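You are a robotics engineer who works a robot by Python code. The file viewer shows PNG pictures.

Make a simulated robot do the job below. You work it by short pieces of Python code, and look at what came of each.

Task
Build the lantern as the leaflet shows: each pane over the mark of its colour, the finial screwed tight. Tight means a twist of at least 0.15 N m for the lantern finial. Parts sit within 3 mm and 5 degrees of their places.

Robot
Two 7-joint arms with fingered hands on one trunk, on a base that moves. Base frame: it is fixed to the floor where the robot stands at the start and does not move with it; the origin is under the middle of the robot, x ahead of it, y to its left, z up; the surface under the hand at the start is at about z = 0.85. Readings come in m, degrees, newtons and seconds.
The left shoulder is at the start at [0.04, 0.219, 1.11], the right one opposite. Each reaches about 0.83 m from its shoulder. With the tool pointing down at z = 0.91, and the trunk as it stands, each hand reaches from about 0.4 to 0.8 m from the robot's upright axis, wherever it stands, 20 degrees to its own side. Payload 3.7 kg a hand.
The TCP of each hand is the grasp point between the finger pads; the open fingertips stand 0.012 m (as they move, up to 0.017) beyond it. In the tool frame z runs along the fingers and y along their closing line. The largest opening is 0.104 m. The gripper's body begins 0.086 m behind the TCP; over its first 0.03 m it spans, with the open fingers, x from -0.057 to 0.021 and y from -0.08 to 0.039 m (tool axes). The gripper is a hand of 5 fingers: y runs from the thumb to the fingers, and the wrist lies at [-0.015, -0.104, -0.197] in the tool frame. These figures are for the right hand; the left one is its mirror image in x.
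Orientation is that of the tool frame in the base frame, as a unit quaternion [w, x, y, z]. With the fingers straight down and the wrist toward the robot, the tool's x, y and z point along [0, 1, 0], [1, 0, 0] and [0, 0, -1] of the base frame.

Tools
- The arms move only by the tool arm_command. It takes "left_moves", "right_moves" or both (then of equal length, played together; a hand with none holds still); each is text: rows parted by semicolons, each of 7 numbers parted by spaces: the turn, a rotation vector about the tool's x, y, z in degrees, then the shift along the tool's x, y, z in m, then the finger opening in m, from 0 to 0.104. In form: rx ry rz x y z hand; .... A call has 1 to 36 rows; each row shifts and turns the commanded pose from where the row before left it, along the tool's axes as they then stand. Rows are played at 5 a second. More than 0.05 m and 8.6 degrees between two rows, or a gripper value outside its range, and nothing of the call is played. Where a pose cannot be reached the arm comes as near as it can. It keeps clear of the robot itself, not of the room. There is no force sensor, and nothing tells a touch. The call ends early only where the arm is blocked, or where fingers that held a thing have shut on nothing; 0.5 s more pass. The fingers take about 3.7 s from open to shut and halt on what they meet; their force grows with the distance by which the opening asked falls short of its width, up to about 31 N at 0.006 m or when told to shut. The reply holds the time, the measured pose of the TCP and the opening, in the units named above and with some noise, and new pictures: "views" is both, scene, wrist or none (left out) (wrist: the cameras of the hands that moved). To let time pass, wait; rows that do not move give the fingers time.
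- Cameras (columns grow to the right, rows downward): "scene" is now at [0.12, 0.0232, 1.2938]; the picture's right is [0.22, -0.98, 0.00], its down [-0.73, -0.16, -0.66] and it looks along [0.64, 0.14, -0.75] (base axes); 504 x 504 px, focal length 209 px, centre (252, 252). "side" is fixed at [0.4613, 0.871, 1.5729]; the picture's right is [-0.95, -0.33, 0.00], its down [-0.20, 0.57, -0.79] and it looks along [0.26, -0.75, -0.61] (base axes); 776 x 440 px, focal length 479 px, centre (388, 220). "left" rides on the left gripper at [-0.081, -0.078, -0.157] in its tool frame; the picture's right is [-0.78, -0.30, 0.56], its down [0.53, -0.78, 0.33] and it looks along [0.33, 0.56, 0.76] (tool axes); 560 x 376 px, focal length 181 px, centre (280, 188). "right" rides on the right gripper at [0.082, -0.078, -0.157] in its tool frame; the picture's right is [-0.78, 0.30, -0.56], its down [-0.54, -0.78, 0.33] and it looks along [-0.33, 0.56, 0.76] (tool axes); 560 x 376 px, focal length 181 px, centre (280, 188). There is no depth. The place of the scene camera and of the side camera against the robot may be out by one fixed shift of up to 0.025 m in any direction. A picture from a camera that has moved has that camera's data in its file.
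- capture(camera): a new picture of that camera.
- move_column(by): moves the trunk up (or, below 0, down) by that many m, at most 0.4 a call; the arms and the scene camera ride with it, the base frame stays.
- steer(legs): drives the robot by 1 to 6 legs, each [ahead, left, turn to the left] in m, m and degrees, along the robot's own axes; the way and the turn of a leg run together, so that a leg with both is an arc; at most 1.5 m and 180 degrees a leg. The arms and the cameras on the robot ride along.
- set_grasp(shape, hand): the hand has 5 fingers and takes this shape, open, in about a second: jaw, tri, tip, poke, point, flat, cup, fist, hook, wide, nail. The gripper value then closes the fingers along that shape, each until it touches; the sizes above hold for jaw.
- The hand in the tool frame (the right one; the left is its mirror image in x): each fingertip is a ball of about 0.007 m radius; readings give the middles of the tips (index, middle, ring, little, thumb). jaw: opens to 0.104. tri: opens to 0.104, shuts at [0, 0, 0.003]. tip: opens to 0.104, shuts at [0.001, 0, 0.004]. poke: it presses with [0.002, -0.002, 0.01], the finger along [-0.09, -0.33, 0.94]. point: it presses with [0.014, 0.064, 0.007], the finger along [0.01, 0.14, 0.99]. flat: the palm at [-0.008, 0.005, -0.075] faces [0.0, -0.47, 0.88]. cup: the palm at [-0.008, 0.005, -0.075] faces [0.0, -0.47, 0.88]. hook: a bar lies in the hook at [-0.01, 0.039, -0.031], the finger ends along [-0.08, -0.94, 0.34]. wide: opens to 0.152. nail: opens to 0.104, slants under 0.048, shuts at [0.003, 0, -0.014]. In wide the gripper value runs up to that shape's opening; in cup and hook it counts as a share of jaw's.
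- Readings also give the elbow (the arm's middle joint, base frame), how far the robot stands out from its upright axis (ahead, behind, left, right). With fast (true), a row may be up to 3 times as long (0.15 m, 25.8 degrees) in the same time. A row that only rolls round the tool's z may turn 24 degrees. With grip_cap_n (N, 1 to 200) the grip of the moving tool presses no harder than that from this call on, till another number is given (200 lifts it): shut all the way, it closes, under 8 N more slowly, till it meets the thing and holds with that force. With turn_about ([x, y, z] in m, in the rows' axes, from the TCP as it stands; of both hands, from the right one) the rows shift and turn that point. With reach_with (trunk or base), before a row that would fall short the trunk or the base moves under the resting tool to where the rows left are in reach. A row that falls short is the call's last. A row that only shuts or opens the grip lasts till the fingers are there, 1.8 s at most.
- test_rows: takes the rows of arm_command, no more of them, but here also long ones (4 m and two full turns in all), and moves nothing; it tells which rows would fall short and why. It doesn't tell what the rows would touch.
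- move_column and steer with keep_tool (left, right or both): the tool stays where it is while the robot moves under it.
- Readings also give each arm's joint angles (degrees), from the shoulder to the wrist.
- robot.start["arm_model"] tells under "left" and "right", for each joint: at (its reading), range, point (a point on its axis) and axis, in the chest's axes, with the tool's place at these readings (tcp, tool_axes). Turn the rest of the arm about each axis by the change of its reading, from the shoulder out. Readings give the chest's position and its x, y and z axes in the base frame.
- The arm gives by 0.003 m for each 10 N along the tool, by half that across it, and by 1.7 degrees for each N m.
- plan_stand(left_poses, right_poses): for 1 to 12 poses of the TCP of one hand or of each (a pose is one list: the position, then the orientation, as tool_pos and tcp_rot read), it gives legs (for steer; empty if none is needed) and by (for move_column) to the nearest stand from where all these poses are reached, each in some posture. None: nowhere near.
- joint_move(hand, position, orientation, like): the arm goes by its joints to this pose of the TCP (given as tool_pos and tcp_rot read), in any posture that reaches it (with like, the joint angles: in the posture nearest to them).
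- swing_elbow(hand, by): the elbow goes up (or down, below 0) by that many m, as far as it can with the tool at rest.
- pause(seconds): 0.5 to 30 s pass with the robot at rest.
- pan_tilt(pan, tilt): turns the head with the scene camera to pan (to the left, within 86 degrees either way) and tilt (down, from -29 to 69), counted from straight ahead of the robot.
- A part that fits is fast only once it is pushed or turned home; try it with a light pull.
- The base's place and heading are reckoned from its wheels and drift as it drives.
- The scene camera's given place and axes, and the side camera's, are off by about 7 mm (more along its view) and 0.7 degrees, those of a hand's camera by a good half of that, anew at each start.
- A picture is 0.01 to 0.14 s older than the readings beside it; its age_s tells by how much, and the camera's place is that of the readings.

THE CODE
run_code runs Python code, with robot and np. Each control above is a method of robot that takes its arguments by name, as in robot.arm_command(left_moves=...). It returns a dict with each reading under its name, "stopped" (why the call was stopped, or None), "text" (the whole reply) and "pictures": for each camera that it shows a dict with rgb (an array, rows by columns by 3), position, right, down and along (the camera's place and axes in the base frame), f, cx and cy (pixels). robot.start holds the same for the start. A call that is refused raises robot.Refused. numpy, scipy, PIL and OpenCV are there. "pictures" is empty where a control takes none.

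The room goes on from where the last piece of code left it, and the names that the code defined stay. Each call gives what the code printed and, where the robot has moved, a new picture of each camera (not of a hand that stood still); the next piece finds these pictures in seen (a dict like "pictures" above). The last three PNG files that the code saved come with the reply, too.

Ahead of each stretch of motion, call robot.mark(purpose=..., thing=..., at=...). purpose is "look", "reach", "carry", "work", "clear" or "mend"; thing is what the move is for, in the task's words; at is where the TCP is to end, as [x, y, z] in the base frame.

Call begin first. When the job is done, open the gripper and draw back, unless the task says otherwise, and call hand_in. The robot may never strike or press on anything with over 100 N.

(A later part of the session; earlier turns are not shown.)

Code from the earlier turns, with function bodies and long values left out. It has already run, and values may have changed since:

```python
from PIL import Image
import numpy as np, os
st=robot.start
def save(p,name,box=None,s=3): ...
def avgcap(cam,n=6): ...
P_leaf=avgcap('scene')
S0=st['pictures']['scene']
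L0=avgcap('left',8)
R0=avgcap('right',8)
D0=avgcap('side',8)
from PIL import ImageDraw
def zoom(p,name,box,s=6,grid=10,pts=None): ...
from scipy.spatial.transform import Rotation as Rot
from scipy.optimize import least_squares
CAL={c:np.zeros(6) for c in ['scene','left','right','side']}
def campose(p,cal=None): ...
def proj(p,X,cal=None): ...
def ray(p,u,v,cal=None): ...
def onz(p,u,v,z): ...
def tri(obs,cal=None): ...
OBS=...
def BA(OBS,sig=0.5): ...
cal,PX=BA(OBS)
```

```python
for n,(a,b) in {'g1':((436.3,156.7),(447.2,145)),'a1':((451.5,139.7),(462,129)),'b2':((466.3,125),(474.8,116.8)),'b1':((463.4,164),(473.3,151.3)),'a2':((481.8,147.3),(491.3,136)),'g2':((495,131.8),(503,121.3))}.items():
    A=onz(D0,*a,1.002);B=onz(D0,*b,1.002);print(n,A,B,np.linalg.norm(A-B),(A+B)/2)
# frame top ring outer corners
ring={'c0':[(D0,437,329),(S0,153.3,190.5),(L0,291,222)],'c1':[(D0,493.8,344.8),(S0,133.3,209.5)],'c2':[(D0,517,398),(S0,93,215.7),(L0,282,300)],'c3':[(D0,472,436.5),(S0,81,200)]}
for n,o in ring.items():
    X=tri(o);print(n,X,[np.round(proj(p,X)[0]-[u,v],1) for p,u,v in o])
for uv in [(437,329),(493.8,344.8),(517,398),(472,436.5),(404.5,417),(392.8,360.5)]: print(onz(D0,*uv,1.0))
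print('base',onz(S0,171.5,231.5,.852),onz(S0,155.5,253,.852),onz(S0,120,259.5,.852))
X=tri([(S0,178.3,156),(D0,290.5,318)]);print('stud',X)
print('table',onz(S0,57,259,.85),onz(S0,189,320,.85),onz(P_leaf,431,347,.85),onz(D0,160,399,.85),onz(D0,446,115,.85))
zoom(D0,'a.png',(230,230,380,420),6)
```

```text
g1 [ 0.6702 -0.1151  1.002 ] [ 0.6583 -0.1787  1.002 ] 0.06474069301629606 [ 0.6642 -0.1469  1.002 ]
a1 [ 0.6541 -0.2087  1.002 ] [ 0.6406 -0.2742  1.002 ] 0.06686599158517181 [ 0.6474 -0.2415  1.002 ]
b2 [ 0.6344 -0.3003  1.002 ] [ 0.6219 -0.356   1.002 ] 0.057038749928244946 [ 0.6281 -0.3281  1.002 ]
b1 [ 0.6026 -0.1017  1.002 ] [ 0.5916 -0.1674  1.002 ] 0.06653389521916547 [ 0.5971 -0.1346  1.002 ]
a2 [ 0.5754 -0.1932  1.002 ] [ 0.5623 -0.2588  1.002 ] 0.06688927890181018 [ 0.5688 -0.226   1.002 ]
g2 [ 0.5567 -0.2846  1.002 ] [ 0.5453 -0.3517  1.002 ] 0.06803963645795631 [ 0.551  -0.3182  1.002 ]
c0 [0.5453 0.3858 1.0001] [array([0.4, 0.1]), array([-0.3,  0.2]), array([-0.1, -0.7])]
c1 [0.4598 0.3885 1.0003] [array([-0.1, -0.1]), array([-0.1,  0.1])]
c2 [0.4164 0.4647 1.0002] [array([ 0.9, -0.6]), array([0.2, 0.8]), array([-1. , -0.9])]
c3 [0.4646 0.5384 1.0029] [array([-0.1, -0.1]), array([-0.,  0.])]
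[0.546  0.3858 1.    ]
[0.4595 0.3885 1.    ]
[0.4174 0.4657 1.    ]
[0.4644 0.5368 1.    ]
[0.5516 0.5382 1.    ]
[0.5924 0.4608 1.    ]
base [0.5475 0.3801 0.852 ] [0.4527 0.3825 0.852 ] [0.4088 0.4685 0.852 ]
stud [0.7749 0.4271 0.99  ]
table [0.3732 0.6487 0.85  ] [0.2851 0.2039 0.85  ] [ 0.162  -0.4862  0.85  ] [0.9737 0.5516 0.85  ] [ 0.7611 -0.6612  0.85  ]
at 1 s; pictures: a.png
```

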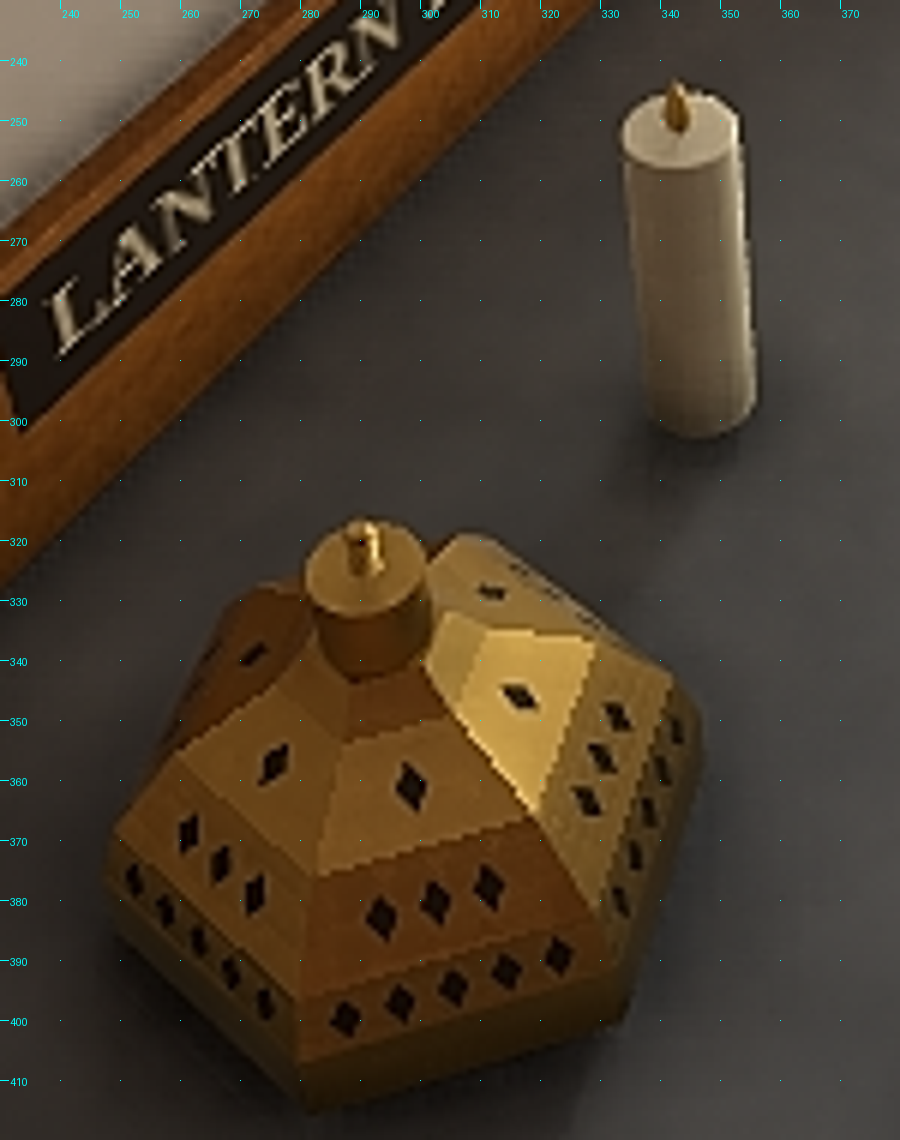

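```python
AM=st['arm_model']
def rodr(a,t):
    K=np.array([[0,-a[2],a[1]],[a[2],0,-a[0]],[-a[1],a[0],0]]);return np.eye(3)+np.sin(t)*K+(1-np.cos(t))*K@K
AMn={h:{k:np.array(v,float) for k,v in AM[h].items()} for h in AM}
for h in AMn: AMn[h]['axis']/=np.linalg.norm(AMn[h]['axis'],axis=1)[:,None]
def fk(h,q):
    m=AMn[h];R=np.eye(3);t=np.zeros(3);pts=[];axs=[]
    for i in range(7):
        pts.append(R@m['point'][i]+t);axs.append(R@m['axis'][i])
        Ri=rodr(m['axis'][i],np.radians(q[i]-m['at'][i]));ti=m['point'][i]-Ri@m['point'][i]
        t=R@ti+t;R=R@Ri
    return R@m['tcp']+t,R@m['tool_axes'].T,np.array(pts),np.array(axs)
def ik(h,p,R,q0,margin=3,it=80):
    m=AMn[h];lo=m['range'][:,0]+margin;hi=m['range'][:,1]-margin;q=np.clip(np.array(q0,float),lo,hi)
    for k in range(it):
        P,Rm,pts,axs=fk(h,q)
        e=np.r_[p-P,0.3*Rot.from_matrix(R@Rm.T).as_rotvec()]
        if np.linalg.norm(e)<2e-4:break
        J=np.vstack([np.cross(axs,P-pts).T,0.3*axs.T]);fr=np.ones(7,bool)
        for _ in range(3):
            Jf=J*fr;dq=np.degrees(Jf.T@np.linalg.solve(Jf@Jf.T+1e-4*np.eye(6),e))
            bad=((q<=lo+1e-6)&(dq<0))|((q>=hi-1e-6)&(dq>0))
            if not bad.any():break
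            fr&=~bad
        dq*=min(1,15/max(1e-9,abs(dq).max()));q=np.clip(q+dq,lo,hi)
    return q,np.linalg.norm(e),pts
def Rz(a): return Rot.from_euler('z',a,degrees=True).as_matrix()
R_DOWN=np.array([[0,1,0],[1,0,0],[0,0,-1.]])
def Rt(yaw,tilt=0,roll=0):
    # tilt>0: wrist comes over the TCP
    return Rz(yaw)@Rot.from_euler('y',tilt,degrees=True).as_matrix()@Rot.from_euler('x',roll,degrees=True).as_matrix()@R_DOWN
def Rq(q): return Rot.from_quat([q[1],q[2],q[3],q[0]]).as_matrix()
def qR(R):
    q=Rot.from_matrix(R).as_quat();return [q[3],q[0],q[1],q[2]]
print(Rt(0,10)@np.array([-.015,-.104,-.197]))
for e in [2,10,20,30,40]:
    P,R_,pts,_=fk('right',[90,0,0,e,0,0,0]);print(e,np.linalg.norm(pts[5]-pts[1]))
# overlay wrist circles
def wristpts(h,rd,s,rad):
    R=Rq(rd[h+'_tcp_rot']);t=np.array(rd[h+'_tool_pos']);sx=-1 if h=='right' else 1
    w=np.array([sx*.015,-.104,-.197]);a=np.array([0,.603,.797]);b=np.array([0,-.797,.603])
    th=np.linspace(0,2*np.pi,40)
    return (w+a*s+rad*(np.outer(np.cos(th),b)+np.outer(np.sin(th),[1,0,0])))@R.T+t
pts=np.vstack([wristpts('left',st,s,0.035) for s in [0,.04,.08,.12]])
zoom(D0,'a.png',(450,40,700,250),5,pts=proj(D0,pts))
pts=np.vstack([wristpts('right',st,s,0.035) for s in [.04,.08,.12]])
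zoom(P_leaf,'b.png',(100,0,340,280),4,pts=proj(P_leaf,pts))
```

```text
[-0.0682 -0.015   0.2121]
2 0.6105180108559869
10 0.6110857404175615
20 0.6076165219369759
30 0.5995305223422492
40 0.5868895921437004
at 1 s; pictures: a.png, b.png
```

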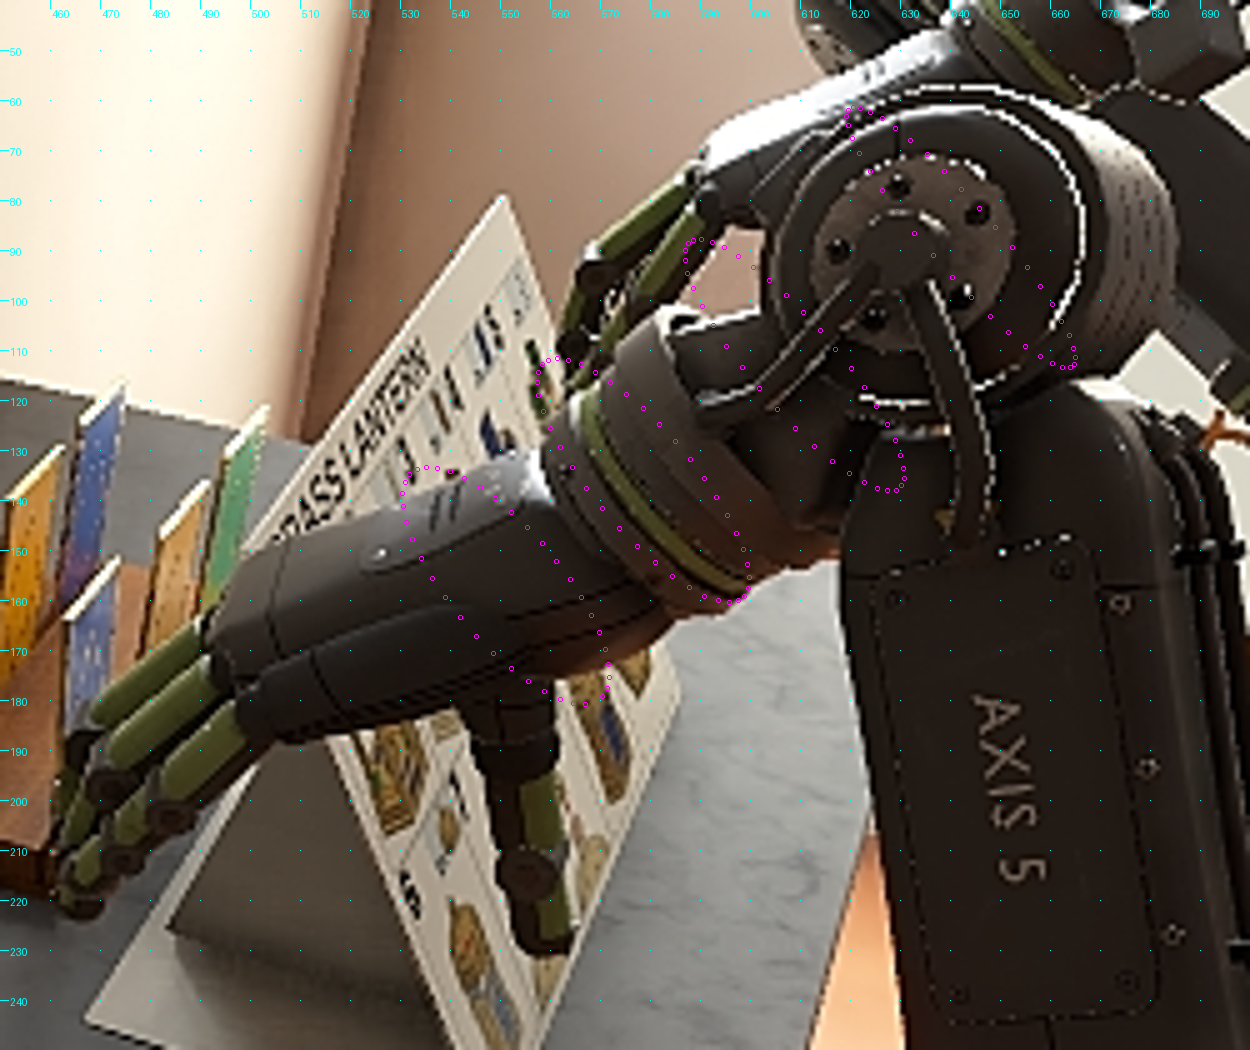

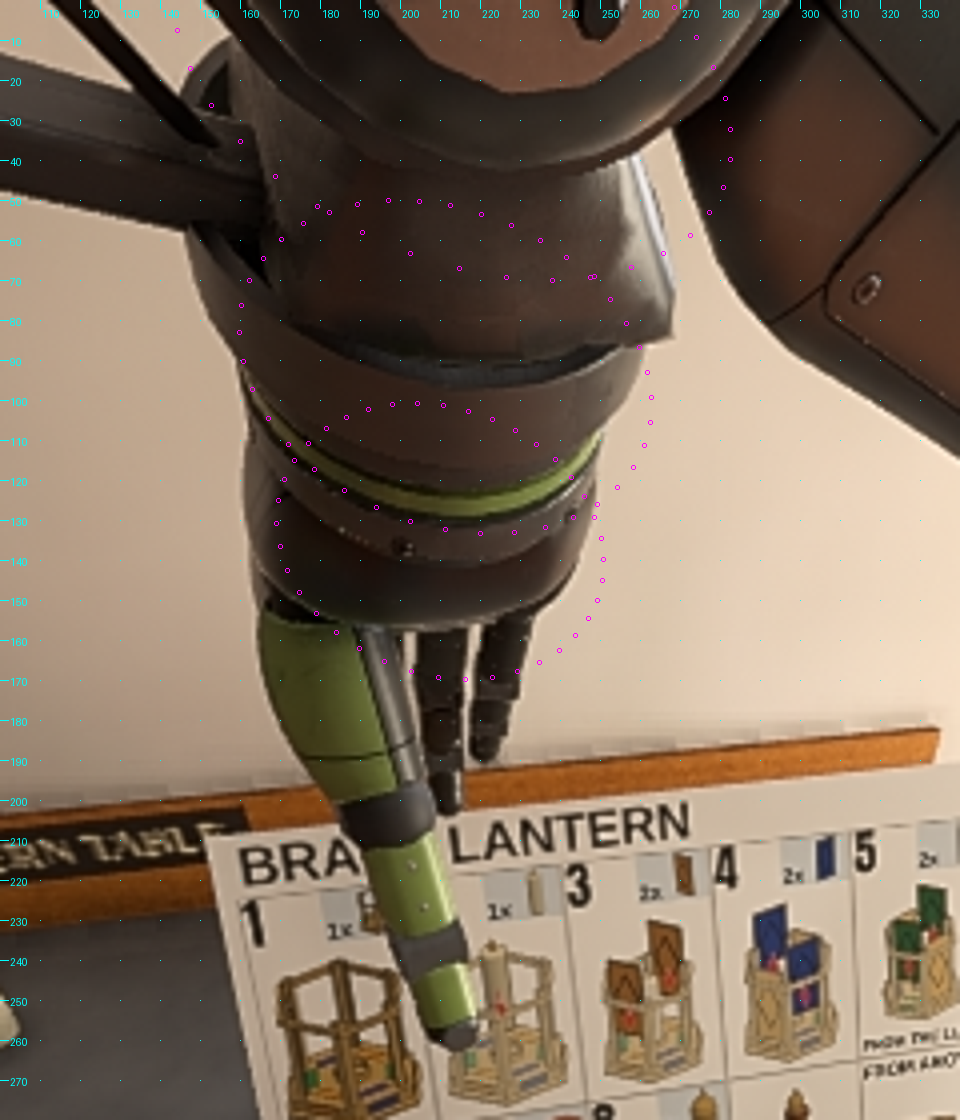

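```python
import time
FC=np.array([0.505,0.4625]);FA=-1.7
TN=np.array([np.cos(np.radians(-10.2)),np.sin(np.radians(-10.2))]);TT=np.array([-TN[1],TN[0]])
PANES={'g1':(0.6642,-0.1469),'a1':(0.6474,-0.240),'b2':(0.630,-0.332),'b1':(0.591,-0.1346),'a2':(0.573,-0.226),'g2':(0.555,-0.318)}
def slot(na,r=0.066): return FC+r*np.array([np.cos(np.radians(na)),np.sin(np.radians(na))])
SL={'aF':(-31.7,-31.7),'aB':(148.3,-31.7),'bF':(28.3,28.3),'bB':(208.3,28.3),'gF':(88.3,88.3),'gB':(-91.7,88.3)}
def tochest(b,p,R,cz=1.235):
    Rb=Rz(b[2]);return Rb.T@(np.array(p)-[b[0],b[1],cz]),Rb.T@R
SEEDS=[[96,50,-41,97,72,-110,34],[117,28,-62,116,92,-110,87],[70,30,-60,70,90,-70,50],[90,0,-70,50,100,-70,60]]
def reach(h,b,p,R,cz=1.235):
    pc,Rc=tochest(b,p,R,cz)
    w=pc+Rc@np.array([-.015 if h=='right' else .015,-.104,-.197])
    if np.linalg.norm(w-AMn[h]['point'][1])>0.602: return None
    for s in SEEDS:
        q,e,pts=ik(h,pc,Rc,s,it=40)
        if e<1e-3: return q,pts[3][2]+cz
    return None
t0=time.time()
for h in ['right','left']:
  poses=[(n,np.r_[v,z],Rt(-10.2)) for n,v in PANES.items() if n in('b2','g1','b1','g2') for z in (0.997,1.16)]
  poses+=[(n,np.r_[slot(a),z],Rt(y if (h=='right' or n[0]!='g') else y-180)) for n,(a,y) in SL.items() for z in (1.16,1.015)]
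  res=[]
  for d in [0.2,0.25]:
    for s in np.arange(-0.2,0.55,0.05):
      for hd in [-40,-25,-10,5,20]:
        xy=TN*(0.245-d)+TT*s;b=(xy[0],xy[1],hd)
        mx=0
        for n,p,R in poses:
            pc,Rc=tochest(b,p,R);w=pc+Rc@np.array([-.015 if h=='right' else .015,-.104,-.197]);mx=max(mx,np.linalg.norm(w-AMn[h]['point'][1]))
        if mx<0.6:
            bad=[n+str(p[2]) for n,p,R in poses if reach(h,b,p,R) is None]
            res.append((len(bad),d,round(s,2),hd,round(mx,3),bad))
  res.sort(key=lambda x:x[0]);print(h);[print(x) for x in res[:10]]
print(time.time()-t0)
```

```text
right
(0, 0.2, np.float64(0.25), 20, np.float64(0.532), [])
(0, 0.2, np.float64(0.3), 20, np.float64(0.541), [])
(0, 0.2, np.float64(0.35), 5, np.float64(0.589), [])
(0, 0.2, np.float64(0.35), 20, np.float64(0.575), [])
(0, 0.25, np.float64(0.25), 20, np.float64(0.548), [])
(0, 0.25, np.float64(0.3), 20, np.float64(0.578), [])
(2, 0.2, np.float64(0.2), 20, np.float64(0.58), ['aB1.16', 'aB1.015'])
(2, 0.2, np.float64(0.3), 5, np.float64(0.558), ['aB1.16', 'aB1.015'])
(2, 0.25, np.float64(0.2), 20, np.float64(0.588), ['aB1.16', 'aB1.015'])
(2, 0.25, np.float64(0.3), 5, np.float64(0.598), ['aB1.16', 'aB1.015'])
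left
(3, 0.2, np.float64(0.05), -40, np.float64(0.585), ['aB1.015', 'bB1.16', 'bB1.015'])
(4, 0.2, np.float64(-0.0), -40, np.float64(0.599), ['aB1.015', 'bB1.16', 'bB1.015', 'gF1.16'])
1.7026972770690918
at 1 s; pictures: none, as the robot has not moved
```

```python
def bestq(h,b,p,R,cz=1.235,n=12,verbose=False):
    pc,Rc=tochest(b,p,R,cz);m=AMn[h];out=[]
    rng=np.random.default_rng(0)
    for k in range(n):
        s=np.array([rng.uniform(50,130),rng.uniform(-10,70),rng.uniform(-110,-20),rng.uniform(40,110),rng.uniform(50,130),-80,rng.uniform(20,90)])
        q,e,pts=ik(h,pc,Rc,s,it=50,margin=0)
        if e<1e-3:
            mg=np.minimum(q-m['range'][:,0],m['range'][:,1]-q).min();out.append((mg,q,pts[3][2]+cz))
    if not out: return None
    out.sort(key=lambda x:-x[0]);return out[0]
poses=[(n,np.r_[v,z],Rt(-10.2)) for n,v in PANES.items() if n in('b2','b1','g2') for z in (0.997,1.16)]
poses+=[(n,np.r_[slot(a),z],Rt(y)) for n,(a,y) in SL.items() for z in (1.16,1.015)]
poses+=[('candle',[.763,.238,.97],Rt(20)),('roof',[.775,.427,.96],Rt(30)),('rooftop',[.505,.4625,1.14],Rt(45)),('fin',[.554,.119,.87],Rt(20)),('washer',[.353,.116,.85],Rt(60))]
for d,s,hd in [(0.25,0.28,22),(0.25,0.28,30),(0.22,0.28,28),(0.23,0.32,25)]:
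    xy=TN*(0.245-d)+TT*s;b=(xy[0],xy[1],hd);print(b)
    for n,p,R in poses:
        o=bestq('right',b,p,R);print('  ',n,p[2],None if o is None else (round(o[0]),np.round(o[1]).tolist(),round(o[2],2)))
zoom(D0,'a.png',(540,0,776,440),3,grid=20)
zoom(R0,'b.png',(0,200,260,376),4,grid=20)
```

```text
(np.float64(0.04466274924963711), np.float64(0.2764601939329857), 22)
   b2 0.997 (49, [80.0, 98.0, -92.0, 58.0, 105.0, -44.0, -12.0], np.float64(1.24))
   b2 1.16 (41, [56.0, 96.0, -33.0, 53.0, 85.0, -74.0, -11.0], np.float64(1.26))
   b1 0.997 (36, [69.0, 107.0, -82.0, 108.0, 65.0, -47.0, 47.0], np.float64(1.26))
   b1 1.16 (39, [62.0, 108.0, -47.0, 104.0, 82.0, -72.0, 34.0], np.float64(1.29))
   g2 0.997 (37, [-25.0, 56.0, 66.0, 80.0, 58.0, -78.0, -13.0], np.float64(1.08))
   g2 1.16 (38, [92.0, 109.0, -67.0, 75.0, 85.0, -77.0, -4.0], np.float64(1.24))
   aF 1.16 (23, [126.0, 2.0, -120.0, 77.0, 99.0, -92.0, 116.0], np.float64(1.41))
   aF 1.015 (23, [105.0, 5.0, -115.0, 82.0, 79.0, -92.0, 128.0], np.float64(1.31))
   aB 1.16 (12, [129.0, -11.0, -114.0, 76.0, 107.0, -97.0, 128.0], np.float64(1.42))
   aB 1.015 (14, [102.0, -9.0, -108.0, 81.0, 82.0, -101.0, 141.0], np.float64(1.29))
   bF 1.16 (38, [111.0, 15.0, -98.0, 83.0, 78.0, -74.0, 66.0], np.float64(1.35))
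   bF 1.015 (39, [86.0, 16.0, -89.0, 88.0, 52.0, -75.0, 70.0], np.float64(1.21))
   bB 1.16 (30, [130.0, 20.0, -109.0, 114.0, 86.0, -69.0, 89.0], np.float64(1.43))
   bB 1.015 (25, [86.0, 23.0, -91.0, 119.0, 49.0, -89.0, 90.0], np.float64(1.22))
   gF 1.16 (39, [105.0, 16.0, -90.0, 76.0, 106.0, -60.0, -6.0], np.float64(1.32))
   gF 1.015 (40, [88.0, 17.0, -91.0, 81.0, 90.0, -51.0, -3.0], np.float64(1.22))
   gB 1.16 (45, [99.0, 39.0, -79.0, 99.0, 102.0, -68.0, -4.0], np.float64(1.28))
   gB 1.015 (40, [63.0, 36.0, -59.0, 104.0, 76.0, -72.0, -7.0], np.float64(1.12))
   candle 0.97 (61, [79.0, 44.0, -84.0, 70.0, 63.0, -54.0, 36.0], np.float64(1.19))
   roof 0.96 (26, [77.0, 7.0, -65.0, 28.0, 55.0, -53.0, 13.0], np.float64(1.17))
   rooftop 1.14 (42, [110.0, 25.0, -96.0, 102.0, 77.0, -68.0, 60.0], np.float64(1.33))
   fin 0.87 (25, [48.0, 78.0, -78.0, 119.0, 30.0, -48.0, 67.0], np.float64(1.18))
   washer 0.85 (5, [18.0, 93.0, -77.0, 139.0, 0.0, -24.0, 59.0], np.float64(1.23))
(np.float64(0.04466274924963711), np.float64(0.2764601939329857), 30)
   b2 0.997 (38, [71.0, 109.0, -93.0, 59.0, 119.0, -40.0, -19.0], np.float64(1.26))
   b2 1.16 (40, [78.0, 107.0, -57.0, 54.0, 88.0, -74.0, -13.0], np.float64(1.26))
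   b1 0.997 (27, [-26.0, 45.0, 62.0, 110.0, 46.0, -88.0, 14.0], np.float64(1.04))
   b1 1.16 (32, [95.0, 115.0, -69.0, 106.0, 77.0, -83.0, 29.0], np.float64(1.23))
   g2 0.997 (28, [-38.0, 50.0, 83.0, 79.0, 60.0, -79.0, -16.0], np.float64(1.08))
   g2 1.16 (29, [105.0, 118.0, -68.0, 75.0, 77.0, -85.0, -8.0], np.float64(1.21))
   aF 1.16 (21, [128.0, 13.0, -122.0, 86.0, 98.0, -94.0, 122.0], np.float64(1.42))
   aF 1.015 (21, [106.0, 16.0, -116.0, 90.0, 79.0, -94.0, 134.0], np.float64(1.31))
   aB 1.16 (17, [130.0, -3.0, -116.0, 84.0, 108.0, -98.0, 134.0], np.float64(1.43))
   aB 1.015 (17, [115.0, -6.0, -124.0, 89.0, 98.0, -87.0, 146.0], np.float64(1.36))
   bF 1.16 (40, [115.0, 25.0, -102.0, 92.0, 78.0, -75.0, 71.0], np.float64(1.36))
   bF 1.015 (43, [94.0, 27.0, -100.0, 96.0, 56.0, -72.0, 79.0], np.float64(1.25))
   bB 1.16 (24, [119.0, 32.0, -97.0, 120.0, 79.0, -85.0, 91.0], np.float64(1.37))
   bB 1.015 (19, [103.0, 30.0, -109.0, 125.0, 55.0, -80.0, 104.0], np.float64(1.29))
   gF 1.16 (50, [107.0, 27.0, -93.0, 85.0, 105.0, -59.0, 0.0], np.float64(1.32))
   gF 1.015 (52, [88.0, 29.0, -91.0, 90.0, 86.0, -51.0, 4.0], np.float64(1.22))
   gB 1.16 (37, [91.0, 49.0, -68.0, 107.0, 97.0, -75.0, 1.0], np.float64(1.25))
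   gB 1.015 (33, [78.0, 52.0, -79.0, 111.0, 84.0, -57.0, -0.0], np.float64(1.19))
   candle 0.97 (61, [77.0, 58.0, -84.0, 80.0, 61.0, -54.0, 40.0], np.float64(1.2))
   roof 0.96 (47, [80.0, 27.0, -85.0, 49.0, 66.0, -51.0, 30.0], np.float64(1.19))
   rooftop 1.14 (35, [114.0, 35.0, -100.0, 109.0, 77.0, -69.0, 64.0], np.float64(1.34))
   fin 0.87 (20, [36.0, 89.0, -74.0, 124.0, 24.0, -43.0, 78.0], np.float64(1.22))
   washer 0.85 (3, [31.0, 100.0, -101.0, 141.0, -27.0, -25.0, 85.0], np.float64(1.26))
(np.float64(0.07418861748871437), np.float64(0.27114765172339816), 28)
   b2 0.997 (34, [-32.0, 59.0, 72.0, 68.0, 61.0, -74.0, -16.0], np.float64(1.11))
   b2 1.16 (37, [91.0, 109.0, -64.0, 63.0, 83.0, -78.0, -10.0], np.float64(1.24))
   b1 0.997 (26, [79.0, 121.0, -93.0, 116.0, 63.0, -47.0, 46.0], np.float64(1.26))
   b1 1.16 (30, [95.0, 117.0, -69.0, 112.0, 78.0, -84.0, 31.0], np.float64(1.23))
   g2 0.997 (29, [-37.0, 47.0, 83.0, 86.0, 60.0, -82.0, -15.0], np.float64(1.07))
   g2 1.16 (27, [107.0, 120.0, -69.0, 81.0, 78.0, -87.0, -6.0], np.float64(1.2))
   aF 1.16 (21, [129.0, 9.0, -120.0, 87.0, 101.0, -94.0, 125.0], np.float64(1.43))
   aF 1.015 (20, [106.0, 12.0, -115.0, 92.0, 80.0, -95.0, 137.0], np.float64(1.31))
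   aB 1.16 (16, [130.0, -7.0, -114.0, 84.0, 110.0, -99.0, 136.0], np.float64(1.43))
   aB 1.015 (14, [105.0, -6.0, -111.0, 88.0, 88.0, -101.0, 149.0], np.float64(1.31))
   bF 1.16 (39, [115.0, 21.0, -101.0, 94.0, 78.0, -76.0, 75.0], np.float64(1.36))
   bF 1.015 (41, [94.0, 23.0, -100.0, 98.0, 56.0, -74.0, 83.0], np.float64(1.25))
   bB 1.16 (23, [121.0, 26.0, -97.0, 121.0, 81.0, -85.0, 96.0], np.float64(1.39))
   bB 1.015 (18, [119.0, 16.0, -124.0, 126.0, 61.0, -67.0, 118.0], np.float64(1.38))
   gF 1.16 (47, [108.0, 24.0, -93.0, 88.0, 103.0, -58.0, 5.0], np.float64(1.33))
   gF 1.015 (48, [88.0, 25.0, -92.0, 93.0, 83.0, -51.0, 9.0], np.float64(1.23))
   gB 1.16 (34, [92.0, 45.0, -69.0, 110.0, 95.0, -74.0, 7.0], np.float64(1.25))
   gB 1.015 (29, [63.0, 45.0, -62.0, 115.0, 75.0, -68.0, 3.0], np.float64(1.14))
   candle 0.97 (58, [77.0, 57.0, -84.0, 86.0, 58.0, -57.0, 46.0], np.float64(1.19))
   roof 0.96 (49, [80.0, 26.0, -87.0, 57.0, 62.0, -53.0, 37.0], np.float64(1.19))
   rooftop 1.14 (33, [114.0, 30.0, -99.0, 111.0, 77.0, -70.0, 69.0], np.float64(1.35))
   fin 0.87 (16, [36.0, 88.0, -74.0, 128.0, 20.0, -48.0, 81.0], np.float64(1.21))
   washer 0.85 (0, [79.0, 104.0, -147.0, 144.0, -12.0, -27.0, 60.0], np.float64(1.23))
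(np.float64(0.07143005102180527), np.float64(0.3122863234453636), 25)
   b2 0.997 (43, [76.0, 104.0, -94.0, 54.0, 118.0, -44.0, -25.0], np.float64(1.25))
   b2 1.16 (43, [58.0, 104.0, -45.0, 48.0, 98.0, -70.0, -19.0], np.float64(1.28))
   b1 0.997 (29, [79.0, 118.0, -92.0, 109.0, 69.0, -45.0, 37.0], np.float64(1.26))
   b1 1.16 (33, [94.0, 114.0, -69.0, 105.0, 79.0, -81.0, 25.0], np.float64(1.23))
   g2 0.997 (31, [-35.0, 54.0, 79.0, 74.0, 62.0, -78.0, -21.0], np.float64(1.09))
   g2 1.16 (32, [95.0, 115.0, -66.0, 70.0, 86.0, -80.0, -13.0], np.float64(1.23))
   aF 1.16 (22, [130.0, 12.0, -120.0, 93.0, 99.0, -93.0, 124.0], np.float64(1.43))
   aF 1.015 (20, [107.0, 15.0, -115.0, 97.0, 78.0, -95.0, 137.0], np.float64(1.32))
   aB 1.16 (18, [132.0, -3.0, -113.0, 92.0, 109.0, -97.0, 137.0], np.float64(1.44))
   aB 1.015 (15, [118.0, -8.0, -122.0, 96.0, 98.0, -87.0, 151.0], np.float64(1.37))
   bF 1.16 (40, [116.0, 25.0, -100.0, 98.0, 78.0, -75.0, 73.0], np.float64(1.36))
   bF 1.015 (41, [94.0, 26.0, -100.0, 103.0, 55.0, -73.0, 82.0], np.float64(1.25))
   bB 1.16 (18, [122.0, 30.0, -96.0, 126.0, 81.0, -84.0, 93.0], np.float64(1.38))
   bB 1.015 (13, [92.0, 30.0, -97.0, 131.0, 50.0, -90.0, 99.0], np.float64(1.24))
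   gF 1.16 (50, [108.0, 27.0, -92.0, 92.0, 104.0, -58.0, 3.0], np.float64(1.32))
   gF 1.015 (47, [79.0, 28.0, -80.0, 97.0, 78.0, -59.0, 5.0], np.float64(1.18))
   gB 1.16 (32, [91.0, 48.0, -67.0, 112.0, 98.0, -75.0, 2.0], np.float64(1.25))
   gB 1.015 (28, [78.0, 52.0, -80.0, 116.0, 83.0, -57.0, 0.0], np.float64(1.19))
   candle 0.97 (60, [77.0, 58.0, -83.0, 84.0, 61.0, -55.0, 40.0], np.float64(1.19))
   roof 0.96 (51, [80.0, 28.0, -86.0, 59.0, 63.0, -52.0, 34.0], np.float64(1.19))
   rooftop 1.14 (29, [96.0, 33.0, -77.0, 115.0, 69.0, -85.0, 61.0], np.float64(1.27))
   fin 0.87 (19, [36.0, 90.0, -74.0, 125.0, 23.0, -41.0, 75.0], np.float64(1.22))
   washer 0.85 (4, [64.0, 106.0, -130.0, 140.0, -9.0, -17.0, 57.0], np.float64(1.26))
at 1 s; pictures: a.png, b.png
```

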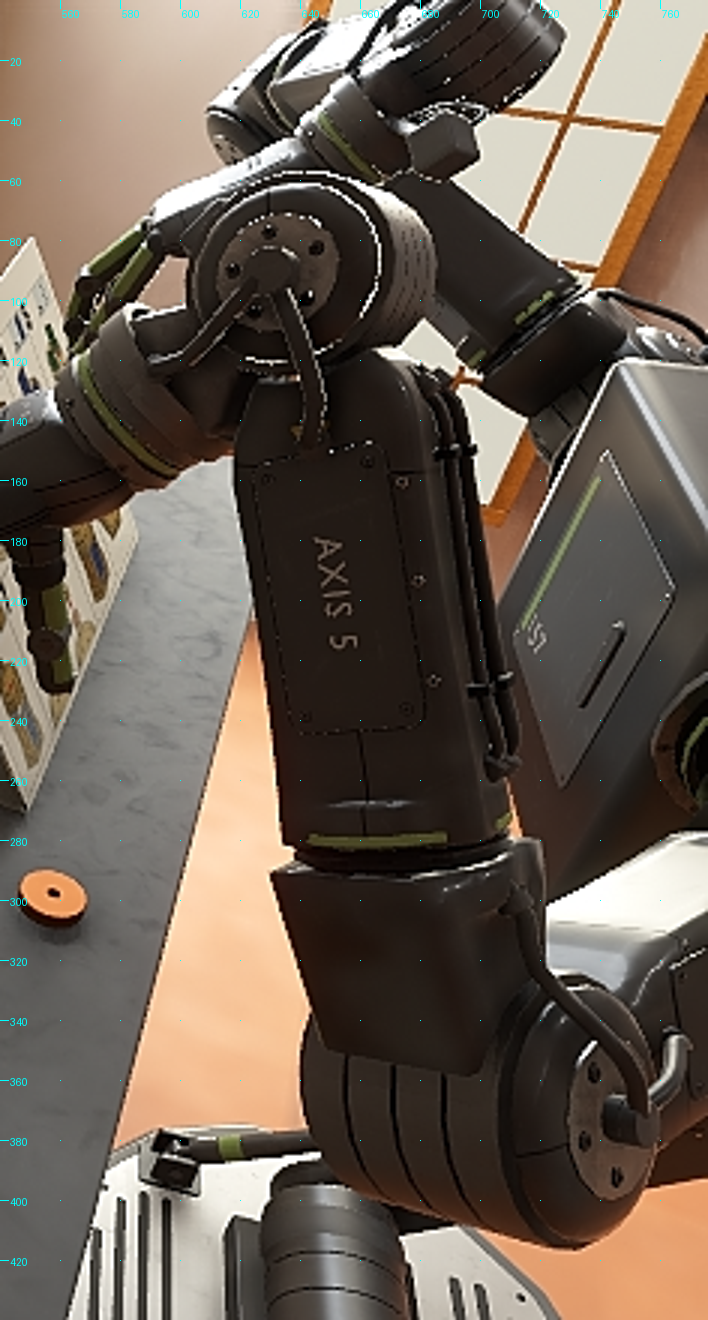

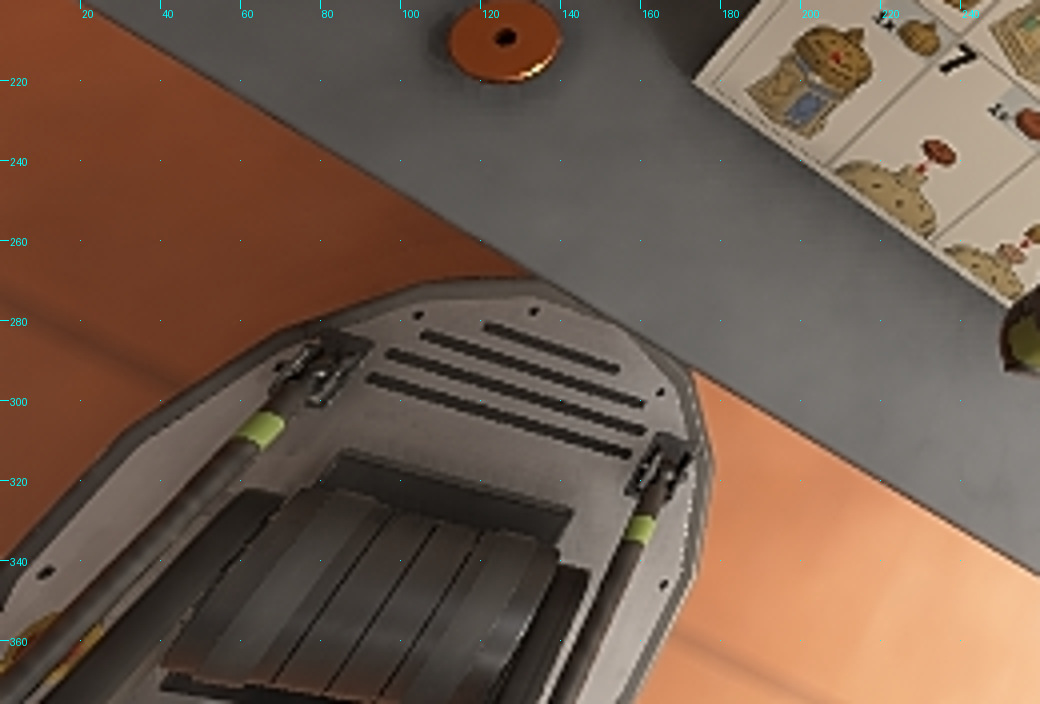

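```python
robot.mark(purpose="reach",thing="candle",at=[0.763,0.238,0.965])
r=robot.move_column(by=0.12)
print(r['stopped'],r['chest position'])
th=np.radians(27);V=np.array([[np.sin(th),-(1-np.cos(th))],[1-np.cos(th),np.sin(th)]])/th
al=np.linalg.solve(V,[0.055,0.2934]);print(al)
r=robot.steer(legs=[[float(al[0]),float(al[1]),27]])
print(r['text'])
c=robot.capture(camera='right');print(c.keys(),c['text'])
```

```text
None [0.0033, 0.0009, 1.2294]
[0.1231 0.275 ]
time: 6.1
left_tool_pos: [0.3394, 0.773, 1.3039]
left_tcp_rot: [0.0, 0.528, 0.849, -0.002]
left_width: 0.1037
left_shape: jaw
left_fingertips: [[-0.0058, 0.0576, 0.0025], [0.011, 0.0586, 0.0039], [0.0287, 0.0603, -0.0002], [0.0434, 0.0569, -0.0189], [-0.0002, -0.0595, 0.0013]]
left_joint angles: [96.3, 50.8, -40.8, 96.8, 72.4, -115.3, 33.8]
left_elbow: [0.0789, 0.806, 1.2676]
right_tool_pos: [0.4068, 0.3818, 1.2907]
right_tcp_rot: [0.001, 0.526, 0.85, -0.002]
right_width: 0.1036
right_shape: jaw
right_fingertips: [[0.0059, 0.0574, 0.003], [-0.011, 0.0593, 0.0039], [-0.0287, 0.0587, 0.0001], [-0.0434, 0.0568, -0.0187], [-0.0006, -0.0591, 0.0024]]
right_joint angles: [117.1, 27.8, -62.2, 116.3, 92.3, -114.7, 86.8]
right_elbow: [0.4748, 0.1007, 1.3661]
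trunk travel left (down, up): [-0.467, 0.004]
robot x, y, heading: [0.0599, 0.2846, 26.4]
stands out: [0.546, 0.291, 0.538, 0.42]
chest position: [0.0592, 0.2894, 1.2294]
chest axes: [[0.896, 0.4441, -0.0027], [-0.4441, 0.896, -0.0022], [0.0015, 0.0032, 1.0]]
head pan, tilt: [-21.9, 42.1]
dict_keys(['stopped', 'text', 'taken', 'pictures']) taken
at 6 s; pictures: scene, right, left, side
```

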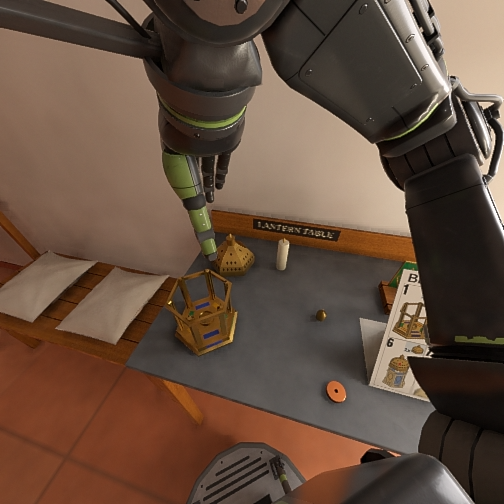

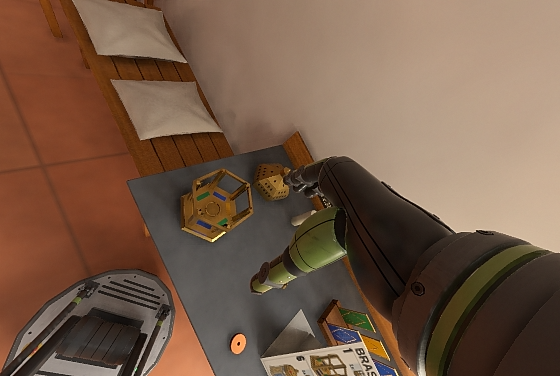

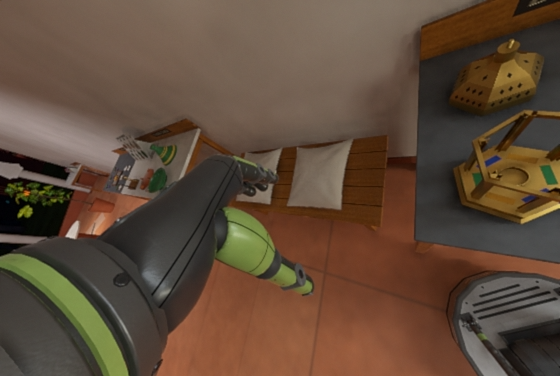

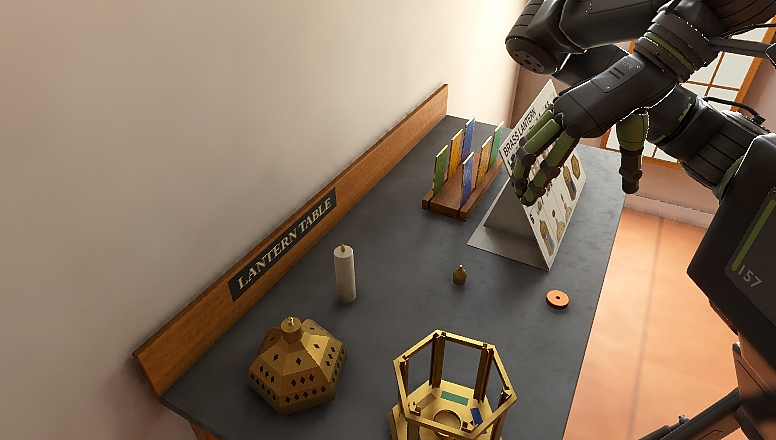

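```python
RD=r
def cap(cam,n=8):
    p=avgcap(cam,n);p['cam']=cam;p['stand']=1;return p
S1=cap('scene');R1=cap('right');L1=cap('left');D1=cap('side')
print(D1['position'],D0['position'],D1['along'])
ps=[robot.capture(camera='right')['pictures']['right'] for _ in range(5)]
print([p['position'] for p in ps],[p['along'] for p in ps],np.std([p['rgb'].astype(float) for p in ps],0).mean())
XX=np.array(list(PX.values()))
zoom(S1,'a.png',(160,210,400,410),5,pts=proj(S1,XX))
zoom(R1,'b.png',(170,150,390,376),5,pts=proj(R1,XX))
zoom(L1,'c.png',(410,20,560,240),5,pts=proj(L1,XX))
```

```text
[0.4614 0.8711 1.5729] [0.4613 0.871  1.5729] [ 0.2594 -0.7514 -0.6067]
[array([0.3004, 0.4209, 1.4483]), array([0.3004, 0.4209, 1.4483]), array([0.3004, 0.4209, 1.4483]), array([0.3004, 0.4209, 1.4483]), array([0.3004, 0.4209, 1.4483])] [array([ 0.6478, -0.0559, -0.7597]), array([ 0.6478, -0.0559, -0.7597]), array([ 0.6478, -0.0559, -0.7597]), array([ 0.6478, -0.0559, -0.7597]), array([ 0.6478, -0.0559, -0.7597])] 3.965160850620626
at 6 s; pictures: a.png, b.png, c.png
```

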